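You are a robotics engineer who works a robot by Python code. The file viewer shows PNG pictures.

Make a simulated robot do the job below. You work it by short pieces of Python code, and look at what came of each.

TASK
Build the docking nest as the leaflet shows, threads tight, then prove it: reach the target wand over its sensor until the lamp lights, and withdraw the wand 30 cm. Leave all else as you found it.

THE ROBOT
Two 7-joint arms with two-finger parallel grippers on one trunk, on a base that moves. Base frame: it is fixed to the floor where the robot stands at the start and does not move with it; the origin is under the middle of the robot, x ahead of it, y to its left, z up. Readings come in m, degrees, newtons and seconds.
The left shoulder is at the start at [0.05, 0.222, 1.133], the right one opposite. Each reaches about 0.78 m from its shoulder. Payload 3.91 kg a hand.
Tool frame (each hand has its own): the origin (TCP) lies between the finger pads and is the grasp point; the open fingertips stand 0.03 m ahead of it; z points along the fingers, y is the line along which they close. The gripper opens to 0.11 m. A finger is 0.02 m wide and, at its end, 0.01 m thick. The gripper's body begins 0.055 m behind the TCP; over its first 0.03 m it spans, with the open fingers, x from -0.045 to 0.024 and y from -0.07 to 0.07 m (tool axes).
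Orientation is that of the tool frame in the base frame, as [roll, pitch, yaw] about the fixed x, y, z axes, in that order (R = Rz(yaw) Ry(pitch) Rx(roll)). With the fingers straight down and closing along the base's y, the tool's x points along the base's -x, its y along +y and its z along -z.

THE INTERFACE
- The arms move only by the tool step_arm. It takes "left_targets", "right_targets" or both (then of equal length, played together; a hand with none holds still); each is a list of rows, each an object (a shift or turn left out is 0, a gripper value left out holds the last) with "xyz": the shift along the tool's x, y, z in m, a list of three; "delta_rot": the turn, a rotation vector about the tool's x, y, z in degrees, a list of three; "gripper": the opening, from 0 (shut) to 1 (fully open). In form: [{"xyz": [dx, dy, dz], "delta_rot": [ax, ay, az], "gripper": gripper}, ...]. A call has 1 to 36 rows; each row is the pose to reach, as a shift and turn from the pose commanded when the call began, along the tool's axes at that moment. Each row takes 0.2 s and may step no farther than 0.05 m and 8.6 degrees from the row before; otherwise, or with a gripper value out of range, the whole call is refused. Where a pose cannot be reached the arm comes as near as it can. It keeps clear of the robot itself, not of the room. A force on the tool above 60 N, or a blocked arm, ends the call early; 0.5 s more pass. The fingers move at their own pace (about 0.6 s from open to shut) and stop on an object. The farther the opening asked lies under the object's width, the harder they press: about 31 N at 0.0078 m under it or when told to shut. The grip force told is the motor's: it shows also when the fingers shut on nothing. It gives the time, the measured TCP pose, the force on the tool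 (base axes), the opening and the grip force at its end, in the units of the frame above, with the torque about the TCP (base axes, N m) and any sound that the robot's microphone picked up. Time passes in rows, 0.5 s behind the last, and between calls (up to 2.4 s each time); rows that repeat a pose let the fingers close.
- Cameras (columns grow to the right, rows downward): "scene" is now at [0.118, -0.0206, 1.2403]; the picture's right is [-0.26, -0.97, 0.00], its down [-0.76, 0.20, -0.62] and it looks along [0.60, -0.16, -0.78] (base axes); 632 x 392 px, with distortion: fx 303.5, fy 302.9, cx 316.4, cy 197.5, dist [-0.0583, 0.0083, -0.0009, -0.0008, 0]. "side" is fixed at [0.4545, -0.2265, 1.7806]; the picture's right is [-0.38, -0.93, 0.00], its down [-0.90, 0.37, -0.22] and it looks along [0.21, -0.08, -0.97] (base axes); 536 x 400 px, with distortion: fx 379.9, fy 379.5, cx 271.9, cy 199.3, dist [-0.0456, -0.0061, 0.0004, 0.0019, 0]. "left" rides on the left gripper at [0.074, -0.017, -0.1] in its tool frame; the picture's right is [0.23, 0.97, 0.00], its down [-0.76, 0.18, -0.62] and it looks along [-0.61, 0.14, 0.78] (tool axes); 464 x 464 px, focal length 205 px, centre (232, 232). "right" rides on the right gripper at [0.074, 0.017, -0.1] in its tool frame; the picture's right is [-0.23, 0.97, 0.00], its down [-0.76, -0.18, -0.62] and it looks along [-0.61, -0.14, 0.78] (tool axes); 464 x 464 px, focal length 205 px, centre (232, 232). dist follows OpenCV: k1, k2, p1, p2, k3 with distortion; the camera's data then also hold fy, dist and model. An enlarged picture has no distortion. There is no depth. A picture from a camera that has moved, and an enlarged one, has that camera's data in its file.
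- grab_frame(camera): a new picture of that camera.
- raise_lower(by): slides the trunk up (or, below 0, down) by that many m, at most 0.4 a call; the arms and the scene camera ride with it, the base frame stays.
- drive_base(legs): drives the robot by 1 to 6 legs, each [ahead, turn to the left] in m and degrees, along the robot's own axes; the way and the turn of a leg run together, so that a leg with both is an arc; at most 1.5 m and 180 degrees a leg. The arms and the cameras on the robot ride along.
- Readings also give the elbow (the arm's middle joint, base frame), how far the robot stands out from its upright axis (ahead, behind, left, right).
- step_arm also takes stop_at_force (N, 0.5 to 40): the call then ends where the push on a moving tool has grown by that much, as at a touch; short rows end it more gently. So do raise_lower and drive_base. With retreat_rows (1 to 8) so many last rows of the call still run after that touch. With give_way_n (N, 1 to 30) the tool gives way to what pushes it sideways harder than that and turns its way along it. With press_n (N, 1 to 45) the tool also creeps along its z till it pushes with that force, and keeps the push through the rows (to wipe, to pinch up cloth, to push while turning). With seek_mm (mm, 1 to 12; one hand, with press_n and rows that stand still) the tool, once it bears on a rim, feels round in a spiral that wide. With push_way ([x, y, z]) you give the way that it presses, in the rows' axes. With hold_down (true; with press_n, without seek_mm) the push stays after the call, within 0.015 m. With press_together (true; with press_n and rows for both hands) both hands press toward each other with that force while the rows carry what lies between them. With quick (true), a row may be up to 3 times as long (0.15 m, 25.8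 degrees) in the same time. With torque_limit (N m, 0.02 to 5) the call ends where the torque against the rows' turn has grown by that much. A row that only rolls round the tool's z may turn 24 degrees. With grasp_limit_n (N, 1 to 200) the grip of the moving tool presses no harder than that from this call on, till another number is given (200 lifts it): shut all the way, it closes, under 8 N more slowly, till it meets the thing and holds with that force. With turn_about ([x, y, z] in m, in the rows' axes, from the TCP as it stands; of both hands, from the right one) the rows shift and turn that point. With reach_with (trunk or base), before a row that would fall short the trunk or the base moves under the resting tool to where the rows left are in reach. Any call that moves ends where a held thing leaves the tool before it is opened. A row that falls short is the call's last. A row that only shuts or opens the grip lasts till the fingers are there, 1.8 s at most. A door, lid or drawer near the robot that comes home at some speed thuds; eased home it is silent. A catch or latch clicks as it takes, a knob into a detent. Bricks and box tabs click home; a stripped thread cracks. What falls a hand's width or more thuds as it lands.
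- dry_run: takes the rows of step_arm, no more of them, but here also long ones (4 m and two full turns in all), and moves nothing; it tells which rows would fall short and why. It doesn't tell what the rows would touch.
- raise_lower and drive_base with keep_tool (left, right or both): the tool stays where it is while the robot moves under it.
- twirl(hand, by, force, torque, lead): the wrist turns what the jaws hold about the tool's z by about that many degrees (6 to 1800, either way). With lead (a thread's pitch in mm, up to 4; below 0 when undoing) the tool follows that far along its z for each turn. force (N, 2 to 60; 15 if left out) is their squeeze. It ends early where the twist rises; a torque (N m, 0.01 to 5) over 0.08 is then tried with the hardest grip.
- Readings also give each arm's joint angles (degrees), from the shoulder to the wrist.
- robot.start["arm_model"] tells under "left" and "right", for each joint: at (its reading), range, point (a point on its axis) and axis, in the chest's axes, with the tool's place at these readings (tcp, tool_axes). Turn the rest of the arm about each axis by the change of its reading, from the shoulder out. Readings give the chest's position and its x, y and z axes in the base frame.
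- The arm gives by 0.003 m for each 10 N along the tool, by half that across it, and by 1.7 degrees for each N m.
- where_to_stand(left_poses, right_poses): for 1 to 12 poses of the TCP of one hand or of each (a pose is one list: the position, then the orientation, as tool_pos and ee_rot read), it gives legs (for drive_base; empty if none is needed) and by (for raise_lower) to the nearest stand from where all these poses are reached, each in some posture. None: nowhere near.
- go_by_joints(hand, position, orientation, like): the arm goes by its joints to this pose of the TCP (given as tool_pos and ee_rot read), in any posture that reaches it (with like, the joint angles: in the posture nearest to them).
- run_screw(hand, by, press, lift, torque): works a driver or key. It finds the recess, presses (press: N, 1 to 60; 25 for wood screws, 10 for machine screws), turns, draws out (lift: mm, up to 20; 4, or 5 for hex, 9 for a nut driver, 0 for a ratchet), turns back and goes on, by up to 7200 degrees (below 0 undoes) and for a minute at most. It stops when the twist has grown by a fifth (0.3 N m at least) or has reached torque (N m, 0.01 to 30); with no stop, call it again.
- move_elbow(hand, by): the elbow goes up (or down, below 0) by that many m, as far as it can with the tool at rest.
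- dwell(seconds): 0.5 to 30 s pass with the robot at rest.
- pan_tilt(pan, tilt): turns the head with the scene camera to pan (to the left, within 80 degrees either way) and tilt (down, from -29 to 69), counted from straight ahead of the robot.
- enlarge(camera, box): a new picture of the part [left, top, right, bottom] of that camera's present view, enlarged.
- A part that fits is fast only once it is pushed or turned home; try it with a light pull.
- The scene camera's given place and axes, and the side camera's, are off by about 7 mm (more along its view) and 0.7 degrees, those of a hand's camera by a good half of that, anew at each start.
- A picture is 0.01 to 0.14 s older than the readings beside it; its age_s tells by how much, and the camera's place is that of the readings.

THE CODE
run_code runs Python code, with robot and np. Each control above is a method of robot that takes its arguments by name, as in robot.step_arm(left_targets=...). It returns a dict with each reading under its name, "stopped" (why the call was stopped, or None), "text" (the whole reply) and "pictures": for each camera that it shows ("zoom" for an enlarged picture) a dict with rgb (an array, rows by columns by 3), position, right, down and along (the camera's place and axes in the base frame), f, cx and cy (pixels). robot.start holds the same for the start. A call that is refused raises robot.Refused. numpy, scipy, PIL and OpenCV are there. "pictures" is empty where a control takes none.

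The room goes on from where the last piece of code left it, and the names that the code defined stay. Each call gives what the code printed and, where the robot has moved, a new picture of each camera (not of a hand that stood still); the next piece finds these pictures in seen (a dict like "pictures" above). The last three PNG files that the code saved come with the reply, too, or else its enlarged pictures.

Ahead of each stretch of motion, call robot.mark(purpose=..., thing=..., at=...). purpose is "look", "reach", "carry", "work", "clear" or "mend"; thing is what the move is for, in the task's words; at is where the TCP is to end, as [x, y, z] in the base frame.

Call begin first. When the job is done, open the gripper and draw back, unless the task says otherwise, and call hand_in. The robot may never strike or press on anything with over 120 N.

Request:
begin()

```text
The code runs in /workdir/runs/start0.
clock: 0.0
left_tool_pos: [0.4799, 0.0435, 1.093]
left_ee_rot: [-180.0, -0.1, -179.9]
left_force: [0.6, 0.4, -0.6]
left_moment: [-0.01, -0.01, 0.01]
left_finger_gap: 0.1101
left_gripper_force: 0.0
left_joint angles: [112.6, 15.1, -95.2, 74.8, -69.2, 96.5, -120.0]
left_elbow: [0.3224, 0.2804, 1.2436]
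right_tool_pos: [0.3492, -0.3084, 1.0921]
right_ee_rot: [-180.0, 0.0, -179.9]
right_force: [-0.1, 0.1, 0.0]
right_moment: [0.0, -0.01, 0.04]
right_finger_gap: 0.1102
right_gripper_force: 0.2
right_joint angles: [-11.1, 125.9, 23.5, 115.8, -54.3, 82.8, -145.4]
right_elbow: [0.1047, -0.4565, 1.3094]
trunk travel left (down, up): [-0.375, 0.107]
robot x, y, heading: [0.0024, -0.001, 0.2]
stands out: [0.527, 0.293, 0.344, 0.533]
chest position: [-0.0007, -0.0001, 1.1336]
chest axes: [[1.0, 0.0, 0.0], [0.0, 1.0, 0.0], [0.0, 0.0, 1.0]]
head pan, tilt: [-14.8, 51.4]
at 0 s; pictures: scene, right, left, side
```

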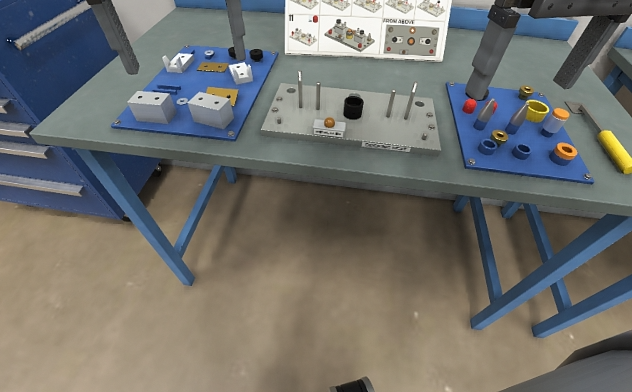

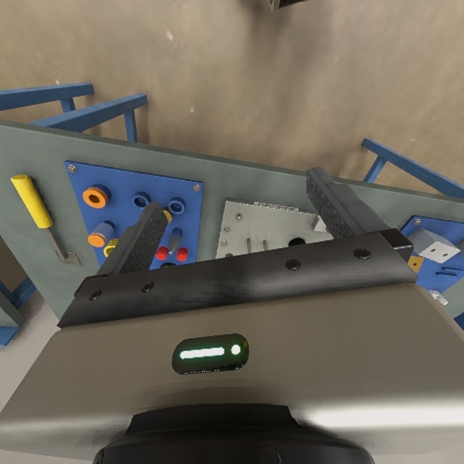

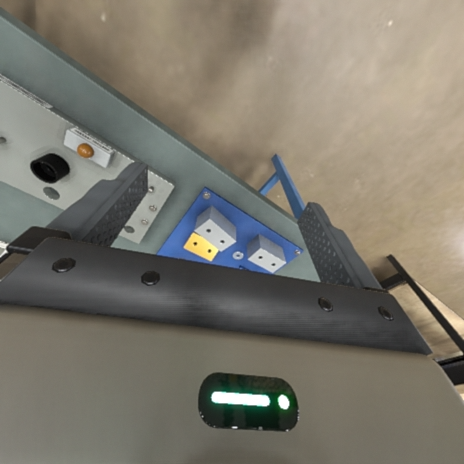

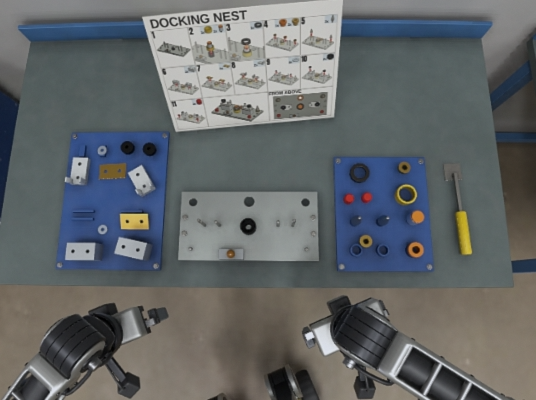

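```python
import numpy as np
from PIL import Image
print(robot.start.keys())
def save(p,name,scale=1):
    im=Image.fromarray(np.asarray(p['rgb']).astype(np.uint8))
    if scale!=1: im=im.resize((im.width*scale,im.height*scale),Image.LANCZOS)
    im.save(name)
def zoom(cam,box,name=None):
    r=robot.enlarge(camera=cam,box=box)
    p=r['pictures']['zoom']
    if name: save(p,name)
    return p
p=zoom('side',[135,0,350,135],'a.png'); print(p['rgb'].shape,{k:v for k,v in p.items() if k!='rgb'})
p=zoom('side',[45,120,185,280],'b.png')
p=zoom('side',[325,140,490,280],'c.png')
```

```text
dict_keys(['stopped', 'text', 'clock', 'left_tool_pos', 'left_ee_rot', 'left_force', 'left_moment', 'left_finger_gap', 'left_gripper_force', 'left_joint angles', 'left_elbow', 'right_tool_pos', 'right_ee_rot', 'right_force', 'right_moment', 'right_finger_gap', 'right_gripper_force', 'right_joint angles', 'right_elbow', 'trunk travel left (down, up)', 'robot x, y, heading', 'stands out', 'chest position', 'chest axes', 'head pan, tilt', 'pictures', 'arm_model'])
(396, 536, 3) {'position': array([ 0.4545, -0.2265,  1.7806]), 'right': array([-0.375, -0.927,  0.   ]), 'down': array([-0.9037,  0.3656, -0.223 ]), 'along': array([ 0.2067, -0.0836, -0.9748]), 'f': 928.0, 'cx': 342.8, 'cy': 518.8, 'age_s': 0.081}
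at 0 s; pictures: a.png, b.png, c.png
```

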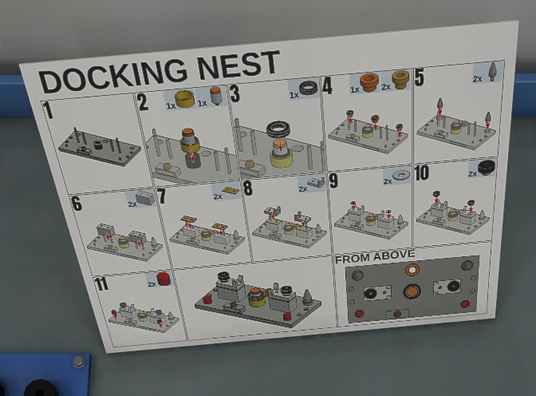

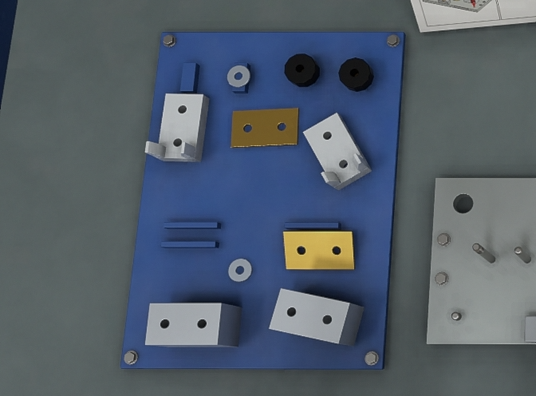

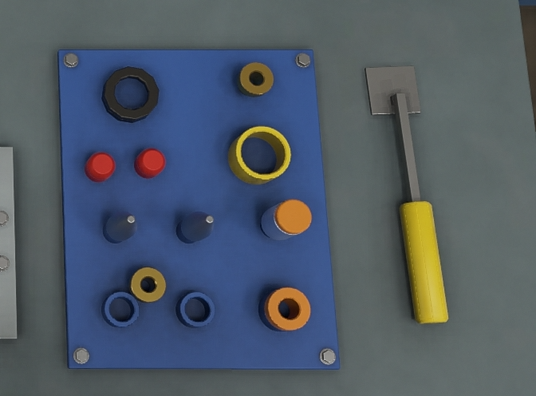

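```python
p=zoom('side',[148,22,238,90]);save(p,'a.png',2); print(p['rgb'].shape,p['f'])
p=zoom('side',[218,12,308,80]);save(p,'b.png',2)
p=zoom('side',[258,10,348,78]);save(p,'c.png',2)
```

```text
(396, 536, 3) 2124.5
at 0 s; pictures: a.png, b.png, c.png
```

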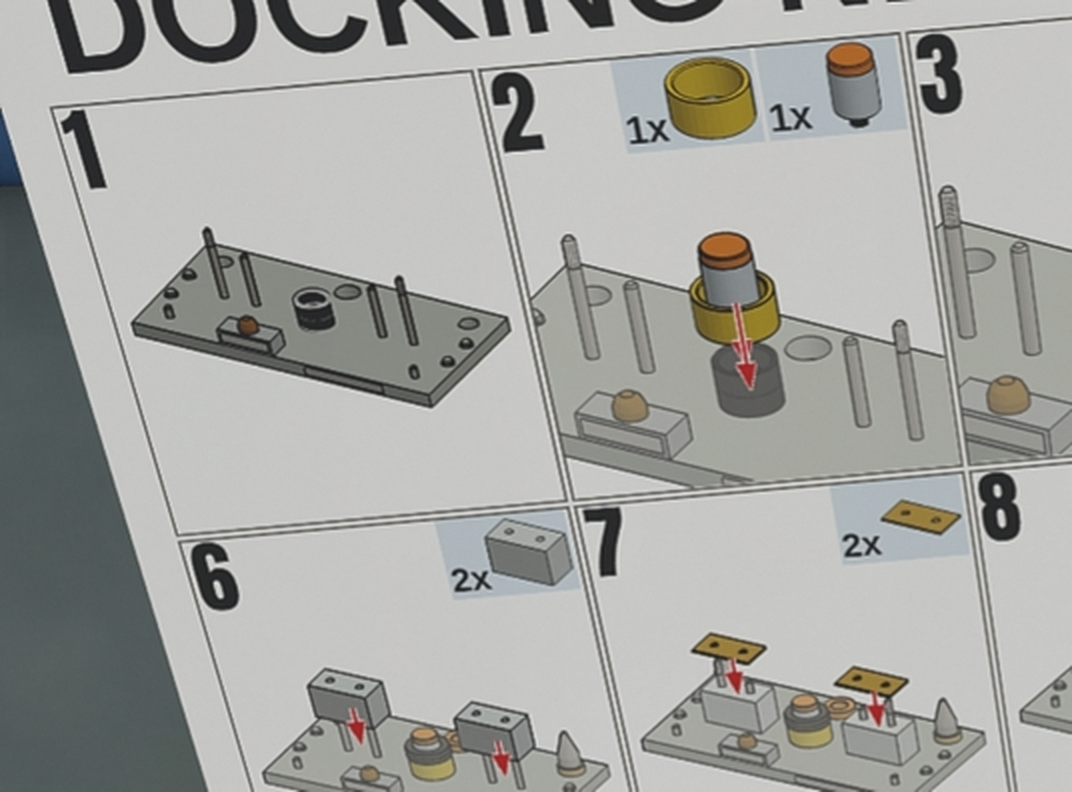

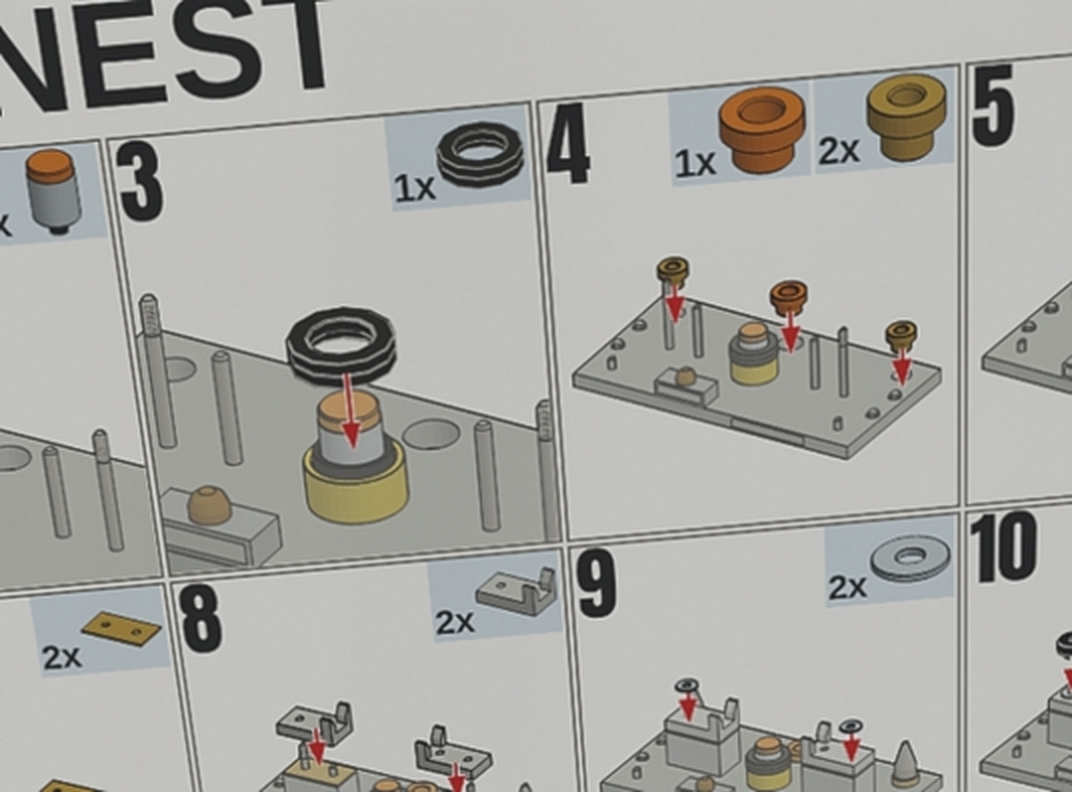

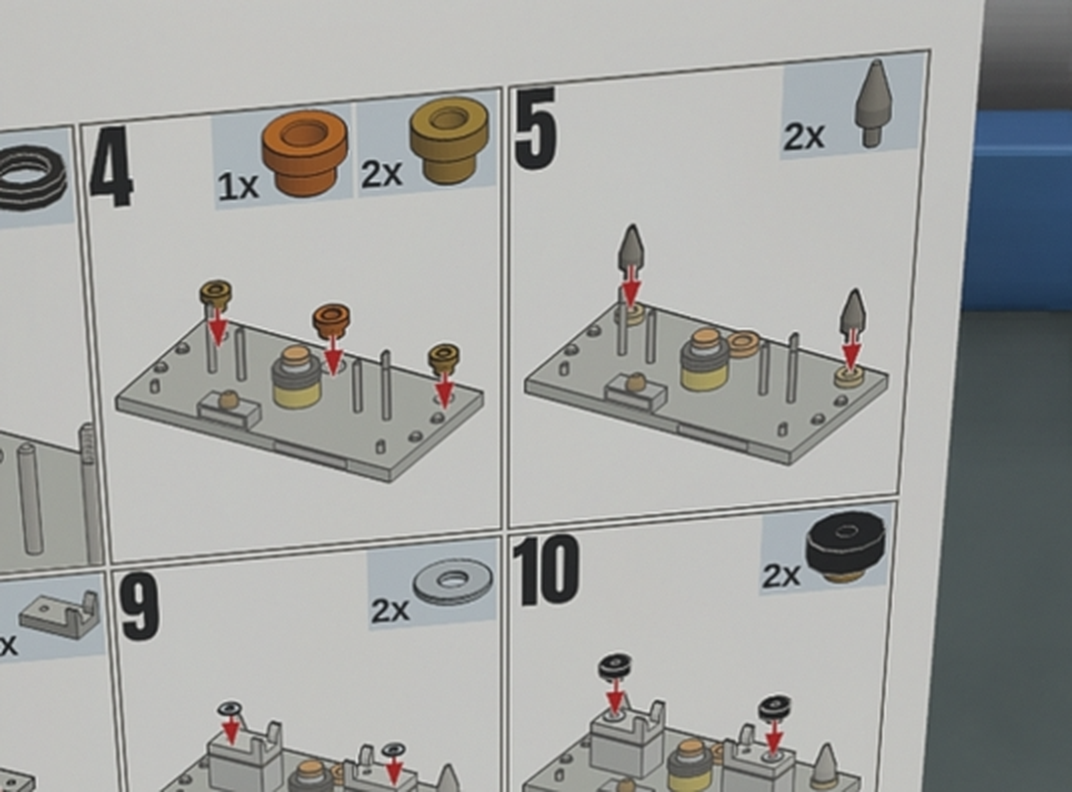

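```python
p=zoom('side',[158,60,248,128]);save(p,'a.png',2); print(p['rgb'].shape,p['f'])
p=zoom('side',[200,58,290,126]);save(p,'b.png',2)
p=zoom('side',[255,55,345,123]);save(p,'c.png',2)
```

```text
(396, 536, 3) 2155.9
at 0 s; pictures: a.png, b.png, c.png
```

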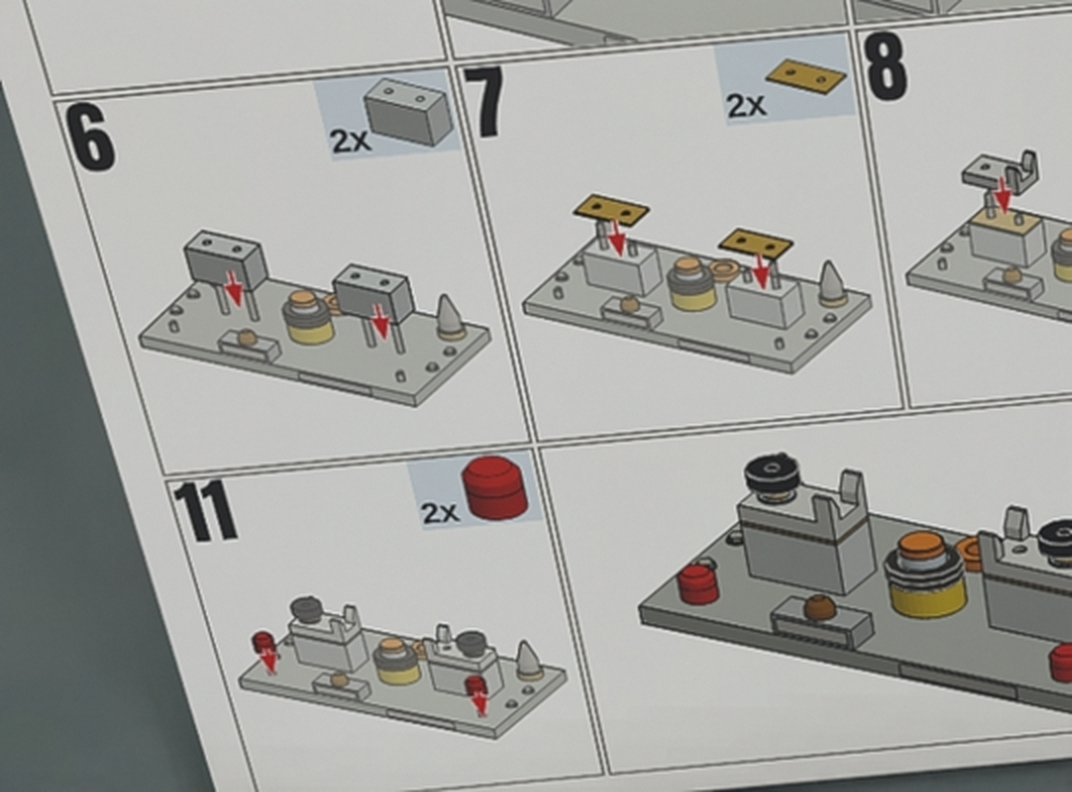

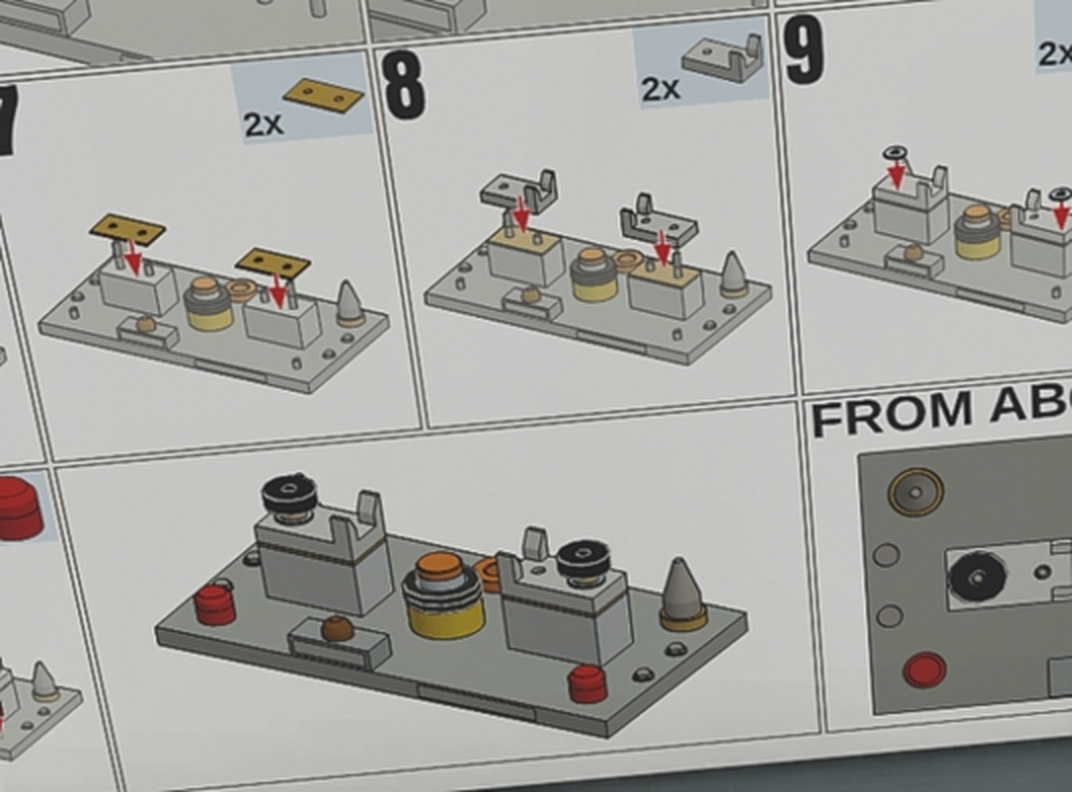

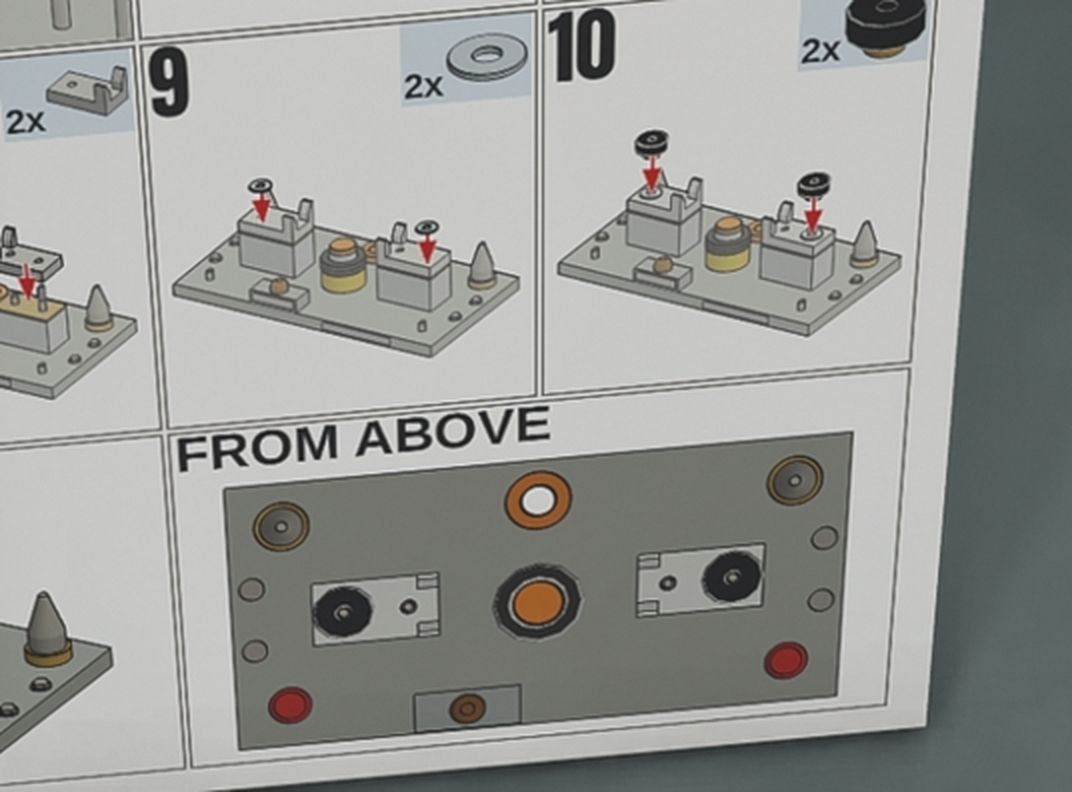

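```python
p=zoom('side',[170,170,330,290]);save(p,'a.png',2)
p=zoom('scene',[255,60,355,160]);save(p,'b.png',2); print(p['rgb'].shape,p['f'])
p=zoom('scene',[345,60,450,160]);save(p,'c.png',2)
```

```text
(389, 632, 3) 1159.3
at 0 s; pictures: a.png, b.png, c.png
```

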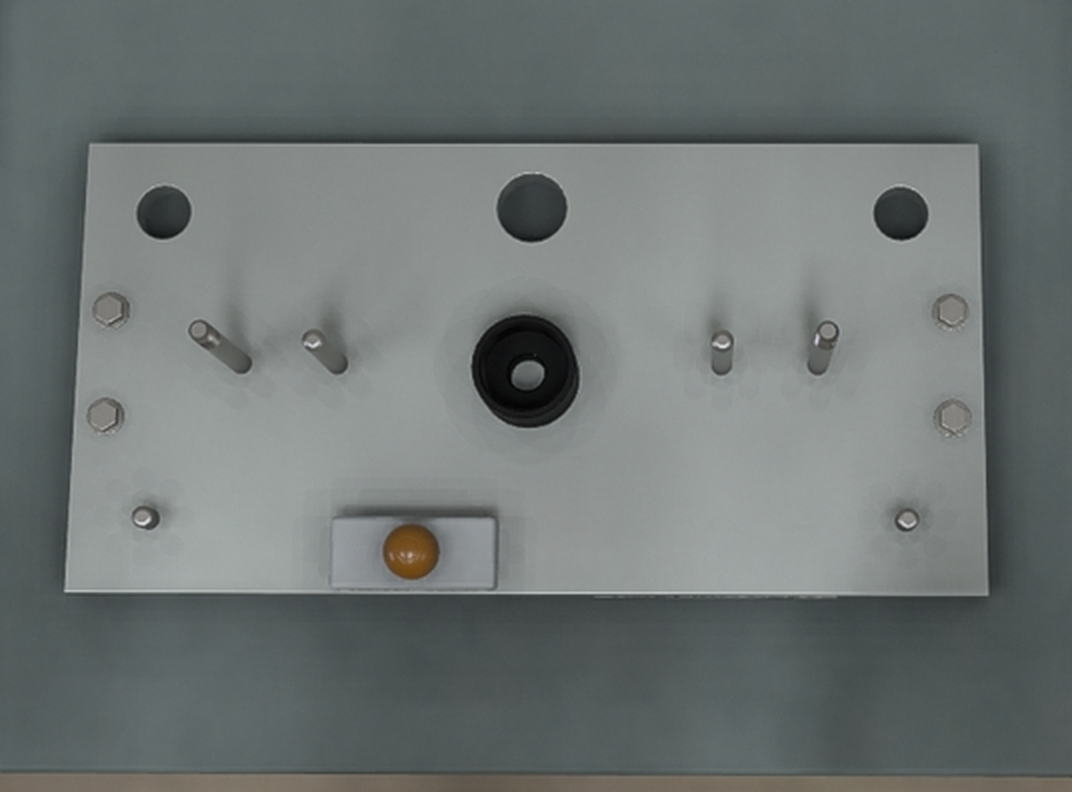

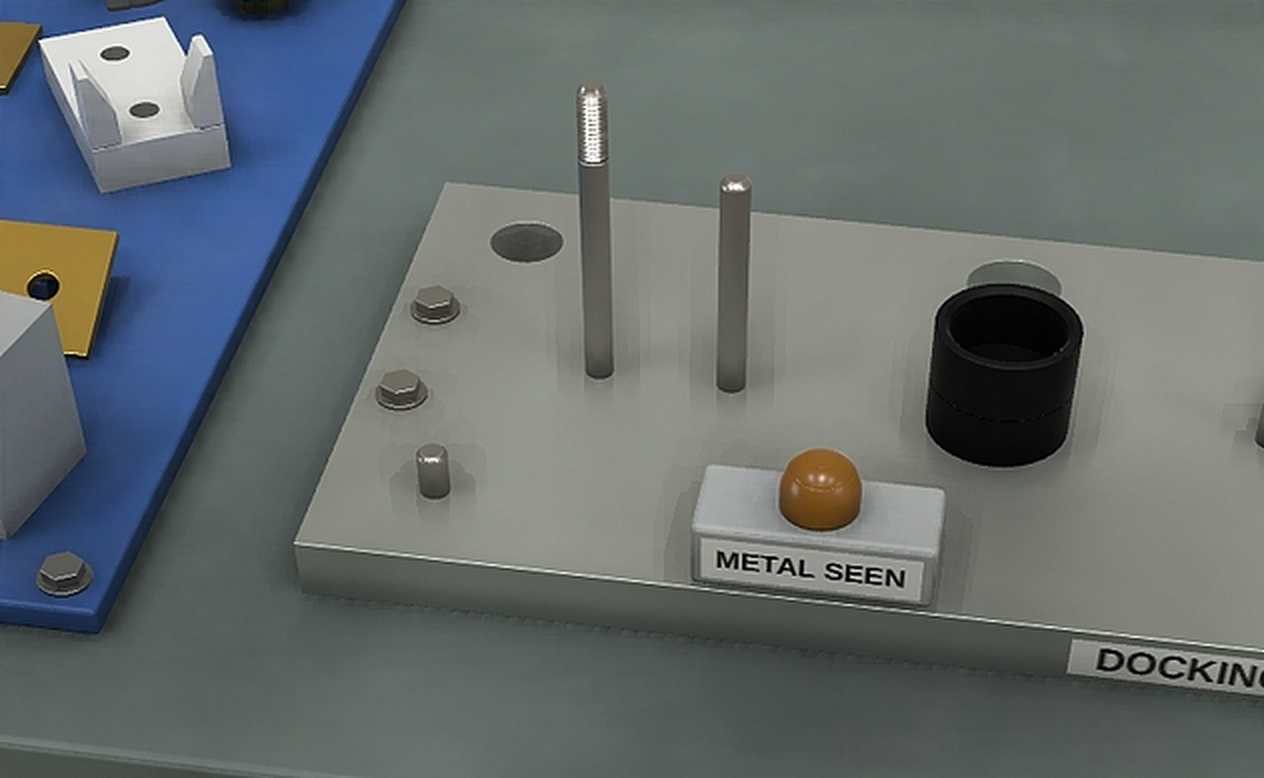

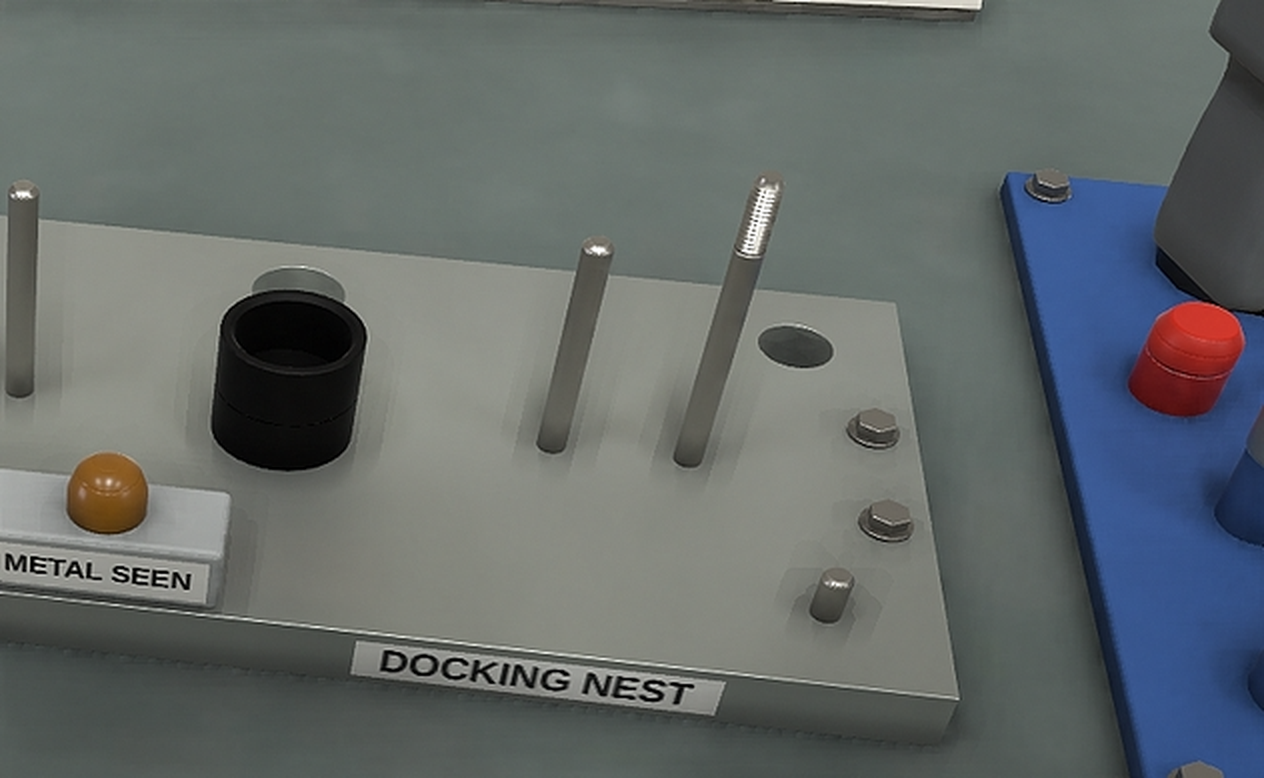

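```python
p=zoom('scene',[440,75,600,190]);save(p,'a.png',2)
p=zoom('scene',[150,35,285,100]);save(p,'b.png',2); print(p['rgb'].shape,p['f'])
p=zoom('scene',[110,75,250,145]);save(p,'c.png',2)
```

```text
(389, 632, 3) 1369.3
at 0 s; pictures: a.png, b.png, c.png
```

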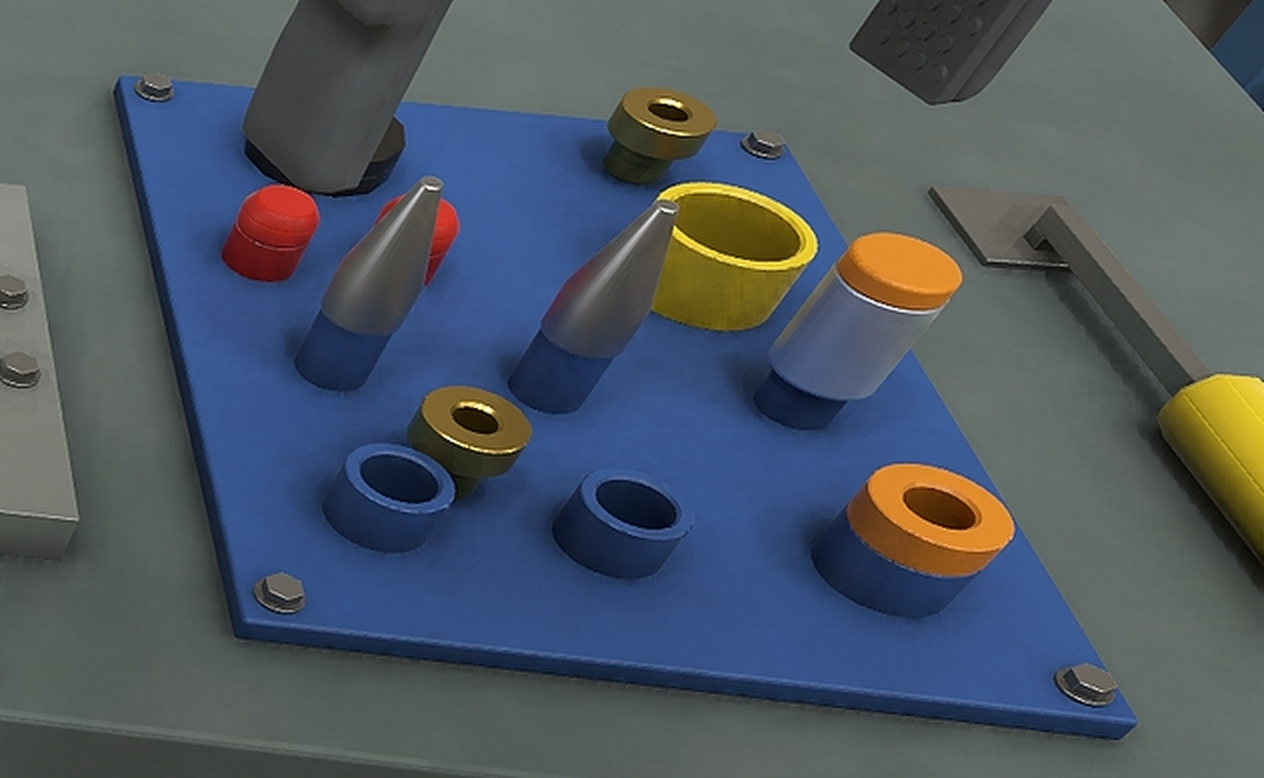

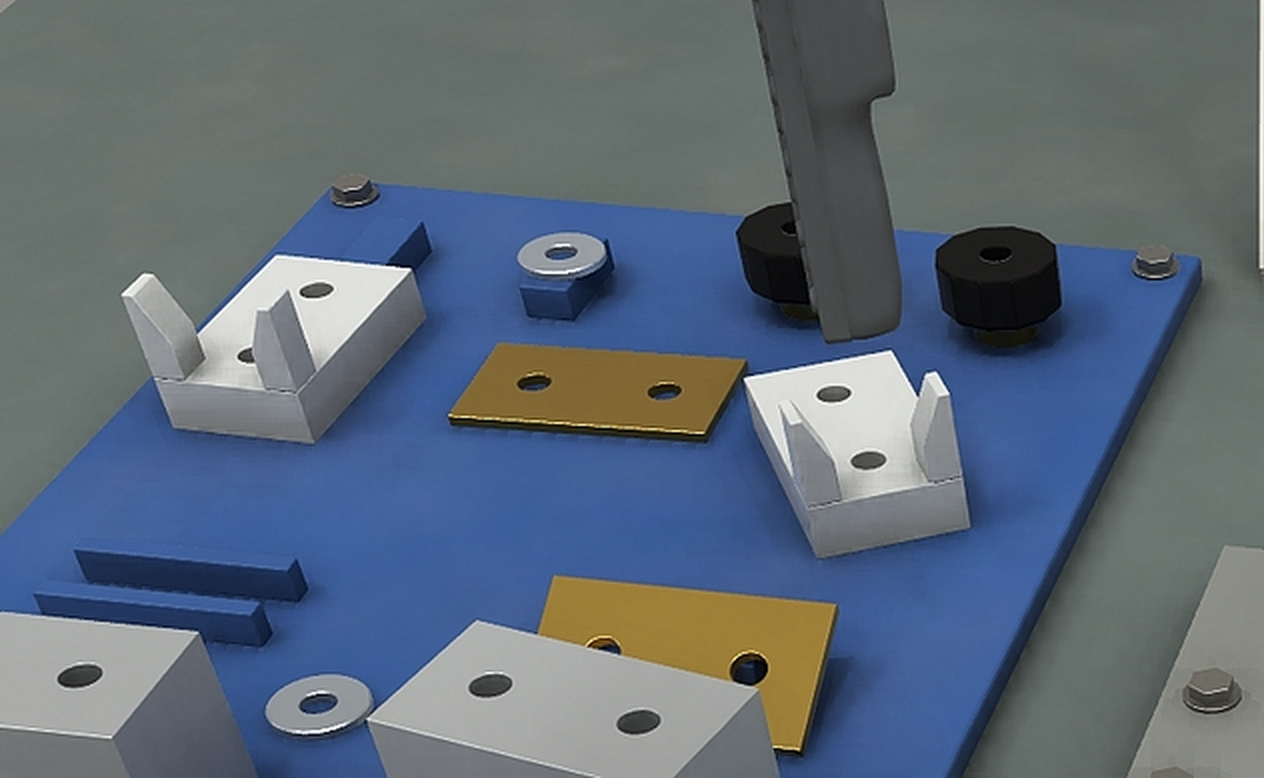

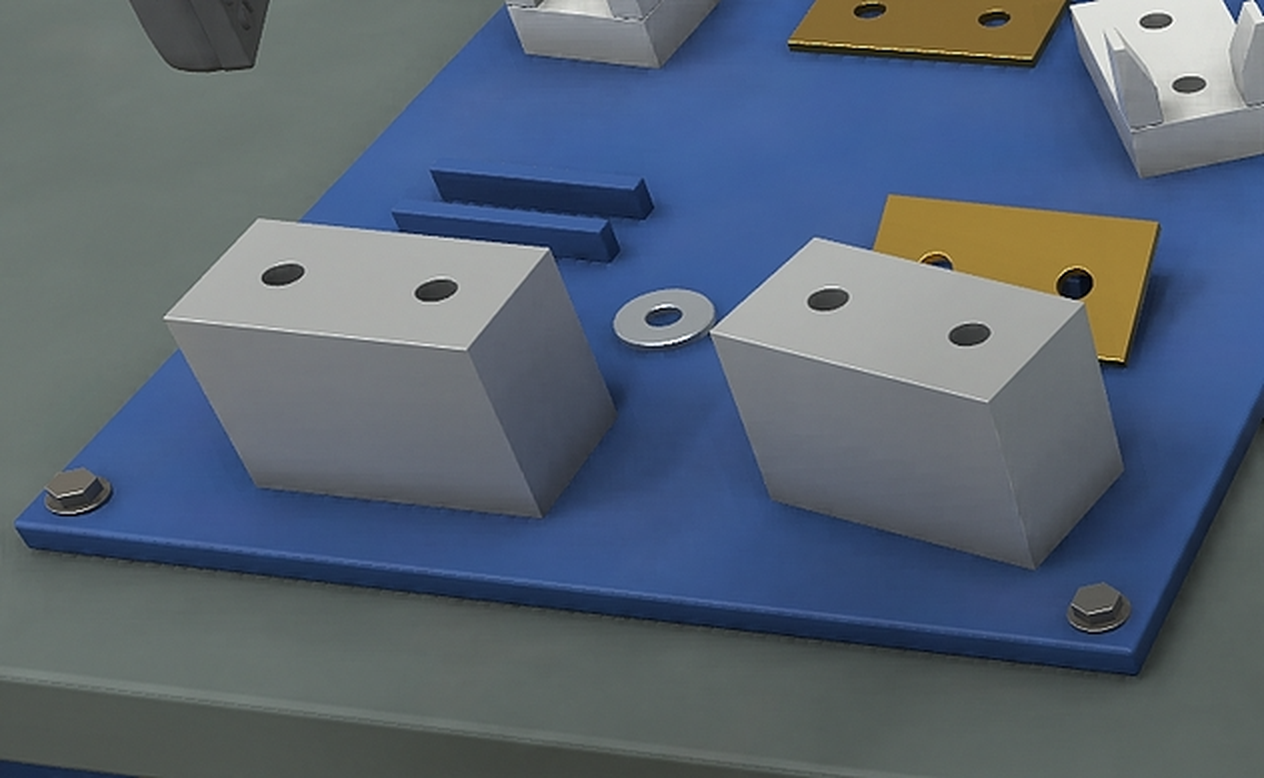

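```python
for k,p in robot.start['pictures'].items(): print(k,{a:b for a,b in p.items() if a!='rgb'})
import json
print(robot.start['arm_model'])
print([m for m in dir(robot) if not m.startswith('_')])
p=zoom('side',[85,200,175,268]);save(p,'a.png',2)
p=zoom('side',[55,135,165,200]);save(p,'b.png',2)
p=zoom('left',[175,185,300,285]);save(p,'c.png',2)
```

```text
scene {'position': array([ 0.118 , -0.0206,  1.2403]), 'right': array([-0.2551, -0.9669,  0.    ]), 'down': array([-0.7562,  0.1995, -0.6232]), 'along': array([ 0.6026, -0.159 , -0.782 ]), 'f': 303.5, 'cx': 316.4, 'cy': 197.5, 'fy': 302.9, 'dist': array([-0.0583,  0.0083, -0.0009, -0.0008,  0.    ]), 'model': 'radial', 'age_s': 0.026}
right {'position': array([ 0.274 , -0.291 ,  1.1932]), 'right': array([ 0.2281,  0.9736, -0.0011]), 'down': array([ 0.7605, -0.1775,  0.6246]), 'along': array([ 0.6079, -0.1433, -0.781 ]), 'f': 204.8, 'cx': 232.0, 'cy': 232.0, 'age_s': 0.028}
left {'position': array([0.4066, 0.0266, 1.194 ]), 'right': array([-2.287e-01,  9.735e-01, -2.000e-04]), 'down': array([0.7618, 0.1792, 0.6226]), 'along': array([ 0.6061,  0.1422, -0.7825]), 'f': 204.8, 'cx': 232.0, 'cy': 232.0, 'age_s': 0.039}
side {'position': array([ 0.4545, -0.2265,  1.7806]), 'right': array([-0.375, -0.927,  0.   ]), 'down': array([-0.9037,  0.3656, -0.223 ]), 'along': array([ 0.2067, -0.0836, -0.9748]), 'f': 379.9, 'cx': 271.9, 'cy': 199.3, 'fy': 379.5, 'dist': array([-0.0456, -0.0061,  0.0004,  0.0019,  0.    ]), 'model': 'radial', 'age_s': 0.081}
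{'left': {'at': [112.59, 15.09, -95.17, 74.78, -69.17, 96.47, -120.02], 'range': [[-66.0, 170.0], [-23.0, 147.0], [-147.0, 147.0], [2.0, 144.0], [-164.0, 164.0], [-115.0, 115.0], [-172.0, 172.0]], 'point': [[0.05, 0.1578, 0.0], [0.05, 0.2222, 0.0], [0.1296, 0.2455, 0.0331], [0.3208, 0.2805, 0.1107], [0.3825, 0.2113, 0.1282], [0.4801, 0.043, 0.1503], [0.4801, 0.043, 0.0953]], 'axis': [[0.0, -1.0, 0.0], [-0.3841, 0.0, 0.9233], [-0.8915, -0.2603, -0.3708], [0.3608, 0.087, -0.9286], [-0.4984, 0.8595, -0.1132], [0.8651, 0.5016, 0.0002], [-0.0004, 0.0003, 1.0]], 'slides': [False, False, False, False, False, False, False], 'tcp': [0.4802, 0.043, -0.0397], 'tool_axes': [[-1.0, -0.0015, -0.0004], [-0.0015, 1.0, -0.0003], [0.0004, -0.0003, -1.0]]}, 'right': {'at': [-11.09, 125.95, 23.51, 115.84, -54.26, 82.83, -145.37], 'range': [[-66.0, 170.0], [-23.0, 147.0], [-147.0, 147.0], [2.0, 144.0], [-164.0, 164.0], [-115.0, 115.0], [-172.0, 172.0]], 'point': [[0.05, -0.1578, 0.0], [0.05, -0.2222, 0.0], [0.0601, -0.2945, 0.0514], [0.1029, -0.4585, 0.1743], [0.1885, -0.4191, 0.1744], [0.3485, -0.3087, 0.15], [0.3485, -0.3087, 0.095]], 'axis': [[0.0, -1.0, 0.0], [-0.9813, 0.0, 0.1924], [0.113, -0.8095, 0.5761], [-0.2486, 0.5383, 0.8052], [0.8166, 0.5636, -0.1246], [-0.568, 0.823, -0.0001], [0.0003, 0.0, -1.0]], 'slides': [False, False, False, False, False, False, False], 'tcp': [0.3485, -0.3087, -0.04], 'tool_axes': [[-1.0, 0.0002, -0.0003], [0.0002, 1.0, 0.0], [0.0003, 0.0, -1.0]]}}
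['Refused', 'start']
at 0 s; pictures: a.png, b.png, c.png
```

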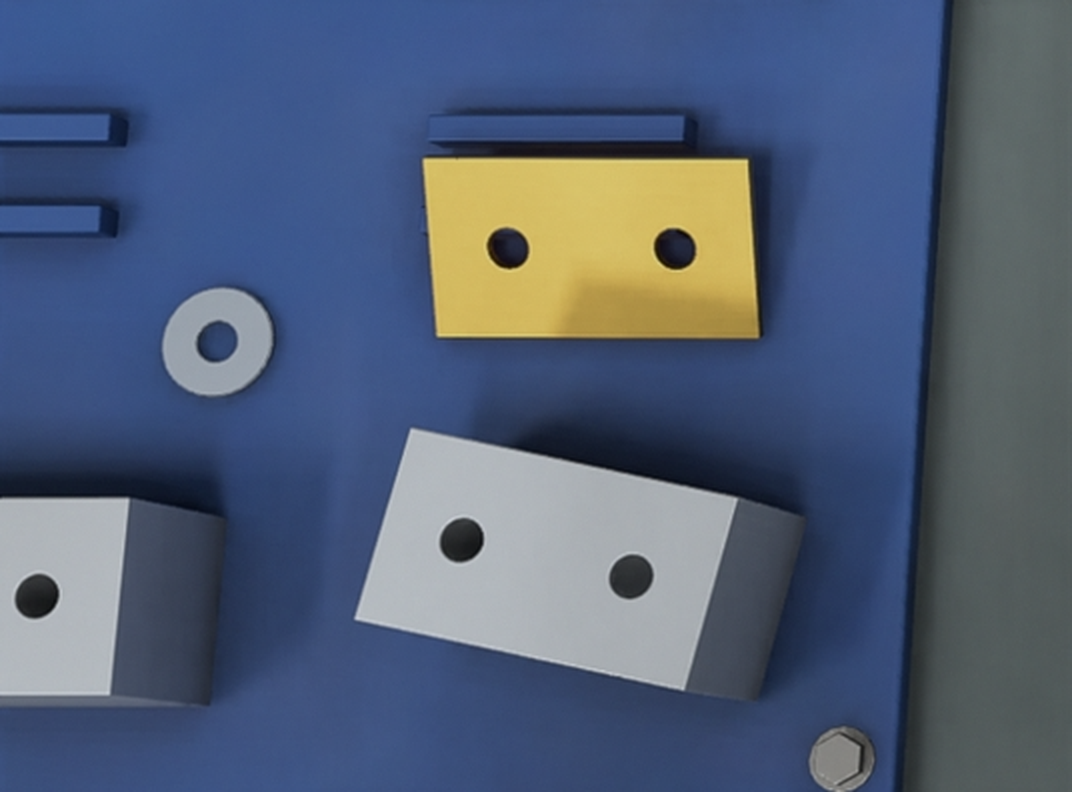

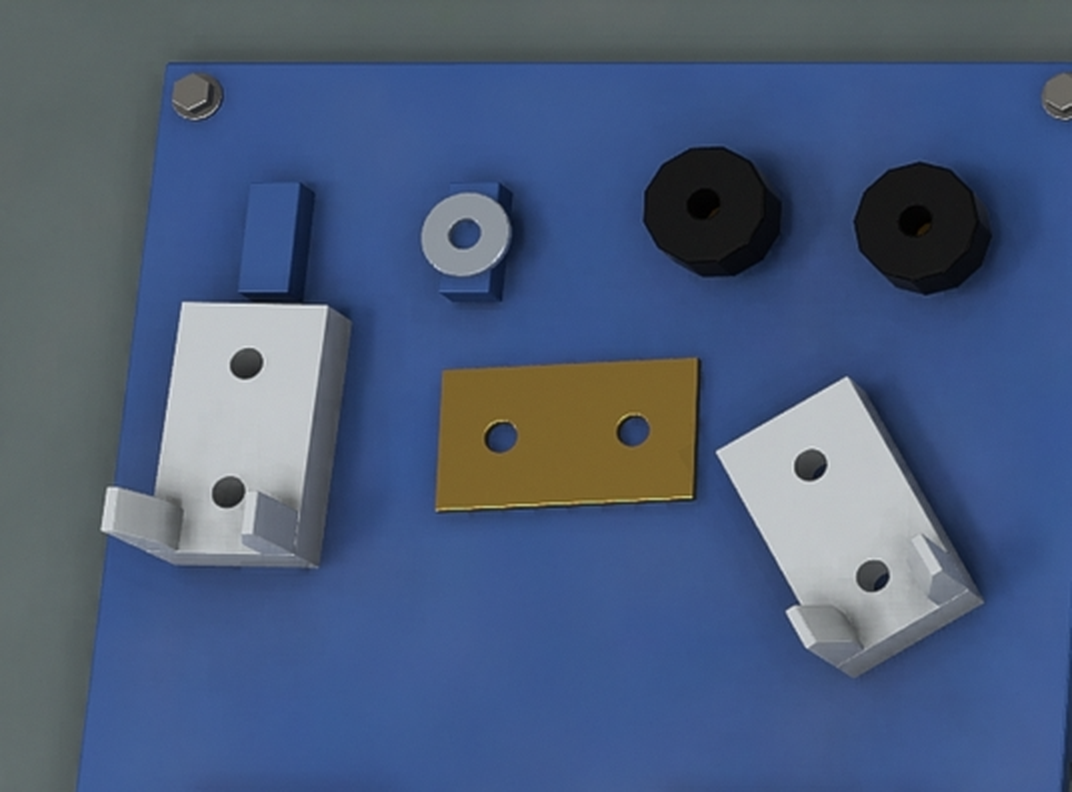

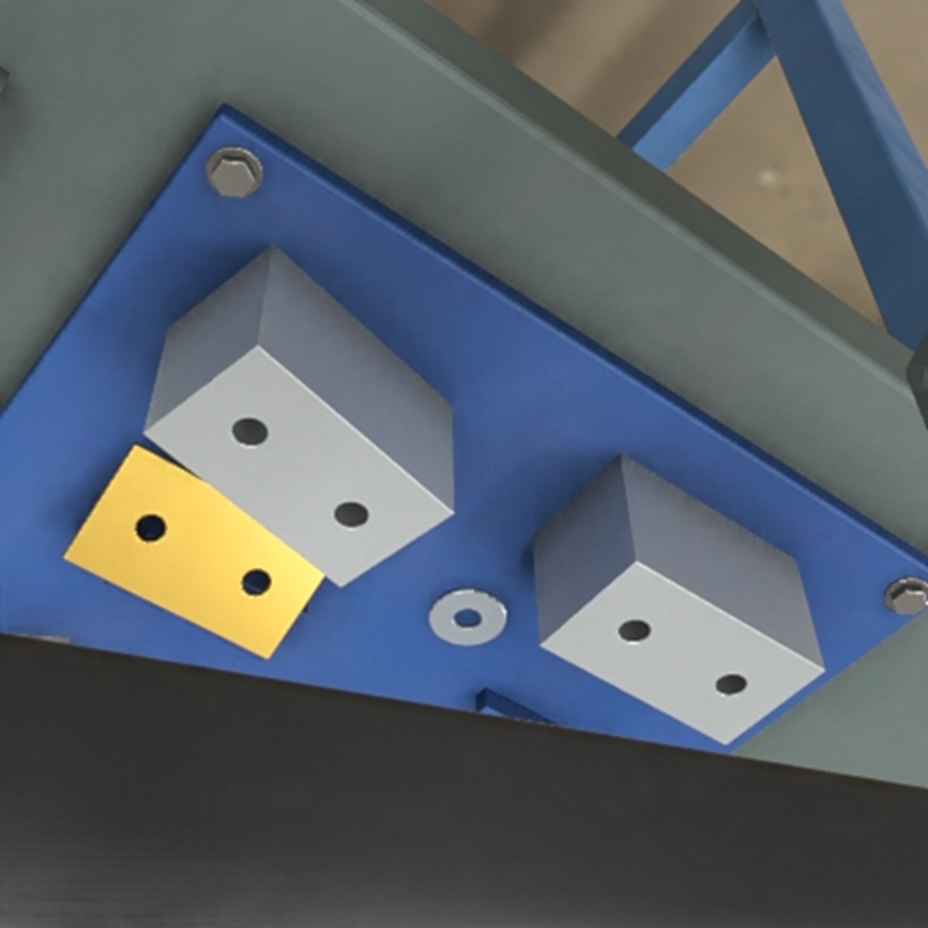

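```python
from scipy.spatial.transform import Rotation as Rot
from scipy.optimize import least_squares
import cv2
np.set_printoptions(precision=4,suppress=True,linewidth=160)
def camR(p):
    M=np.array([p['right'],p['down'],p['along']]).T
    U,_,Vt=np.linalg.svd(M); return U@Vt
def ray(p,uv,s=1):
    u,v=np.array(uv,float)/s
    d=camR(p)@np.array([(u-p['cx'])/p['f'],(v-p['cy'])/p.get('fy',p['f']),1]); return np.array(p['position']),d/np.linalg.norm(d)
def tri(rays):
    A=np.zeros((3,3));b=np.zeros(3)
    for o,d in rays:
        M=np.eye(3)-np.outer(d,d);A+=M;b+=M@o
    X=np.linalg.solve(A,b)
    return X,[round(1000*np.linalg.norm(np.cross(X-o,d)),1) for o,d in rays]
Z={}
Z['sP']=zoom('side',[170,170,330,290])
Z['cP1']=zoom('scene',[255,60,355,160]); Z['cP2']=zoom('scene',[345,60,450,160])
Z['cR']=zoom('scene',[440,75,600,190]); Z['cL1']=zoom('scene',[150,35,285,100]); Z['cL2']=zoom('scene',[110,75,250,145])
Z['sL2']=zoom('side',[85,200,175,268]); Z['sL1']=zoom('side',[55,135,165,200]); Z['lL']=zoom('left',[175,185,300,285])
Z['sR']=zoom('side',[325,140,490,280]); Z['sL']=zoom('side',[45,120,185,280])
pts={'FL':[('sP',65,592),('cP1',295,542)],'BL':[('sP',89,144),('cP1',446,182)],'FR':[('sP',989,595),('cP2',959,698)],'BR':[('sP',978,144),('cP2',896,303)],
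'hL':[('sP',163.5,212),('cP1',527,242)],'hR':[('sP',901,213),('cP2',796,345)],'studL':[('sP',199,328),('cP1',592,87)],'studR':[('sP',827,331),('cP2',769,178)],
'dowL':[('sP',312,339),('cP1',736,179)],'dowR':[('sP',722,340),('cP2',598,242)],
'blk2h1':[('sL2',461,539),('cL2',828,298),('lL',351,514)],'blk2h2':[('sL2',631,576),('cL2',969,334),('lL',249,431)],
'wash':[('sL2',217,341),('cL2',663,316),('lL',467,617)],'bolt':[('sL2',839,759),('cL2',1097,599),('lL',233,176)],
'senstop':[('sR',294*2,216*2),('cR',904,262)],'pin1':[('sR',131*2,219*2),('cR',431,183)]}
for k,o in pts.items():
    X,e=tri([ray(Z[z],(u,v),2) for z,u,v in o]); print(k,X,e)
```

```text
FL [ 0.5949 -0.0387  0.8664] [np.float64(2.6), np.float64(2.6)]
BL [ 0.75   -0.1038  0.8665] [np.float64(0.3), np.float64(0.3)]
FR [ 0.4669 -0.3546  0.8545] [np.float64(0.8), np.float64(0.8)]
BR [ 0.6244 -0.4205  0.8551] [np.float64(2.4), np.float64(2.4)]
hL [ 0.715  -0.121   0.8652] [np.float64(0.4), np.float64(0.4)]
hR [ 0.6107 -0.3818  0.8564] [np.float64(1.8), np.float64(1.8)]
studL [ 0.6492 -0.1284  0.9457] [np.float64(0.0), np.float64(0.0)]
studR [ 0.5679 -0.3281  0.9402] [np.float64(1.8), np.float64(1.8)]
dowL [ 0.6358 -0.1612  0.9241] [np.float64(0.2), np.float64(0.2)]
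dowR [ 0.582  -0.2947  0.9198] [np.float64(1.2), np.float64(1.2)]
blk2h1 [0.6637 0.0643 0.9049] [np.float64(3.9), np.float64(4.2), np.float64(5.6)]
blk2h2 [0.6441 0.0351 0.9036] [np.float64(3.7), np.float64(4.2), np.float64(5.4)]
wash [0.733  0.1136 0.8639] [np.float64(4.1), np.float64(4.7), np.float64(5.8)]
bolt [0.5999 0.0196 0.8621] [np.float64(4.9), np.float64(4.7), np.float64(6.4)]
senstop [ 0.4701 -0.6109  0.8952] [np.float64(3.7), np.float64(3.7)]
pin1 [ 0.5193 -0.4755  0.9132] [np.float64(2.9), np.float64(2.9)]
at 0 s; pictures: 028_zoom.png, 029_zoom.png, 030_zoom.png
```

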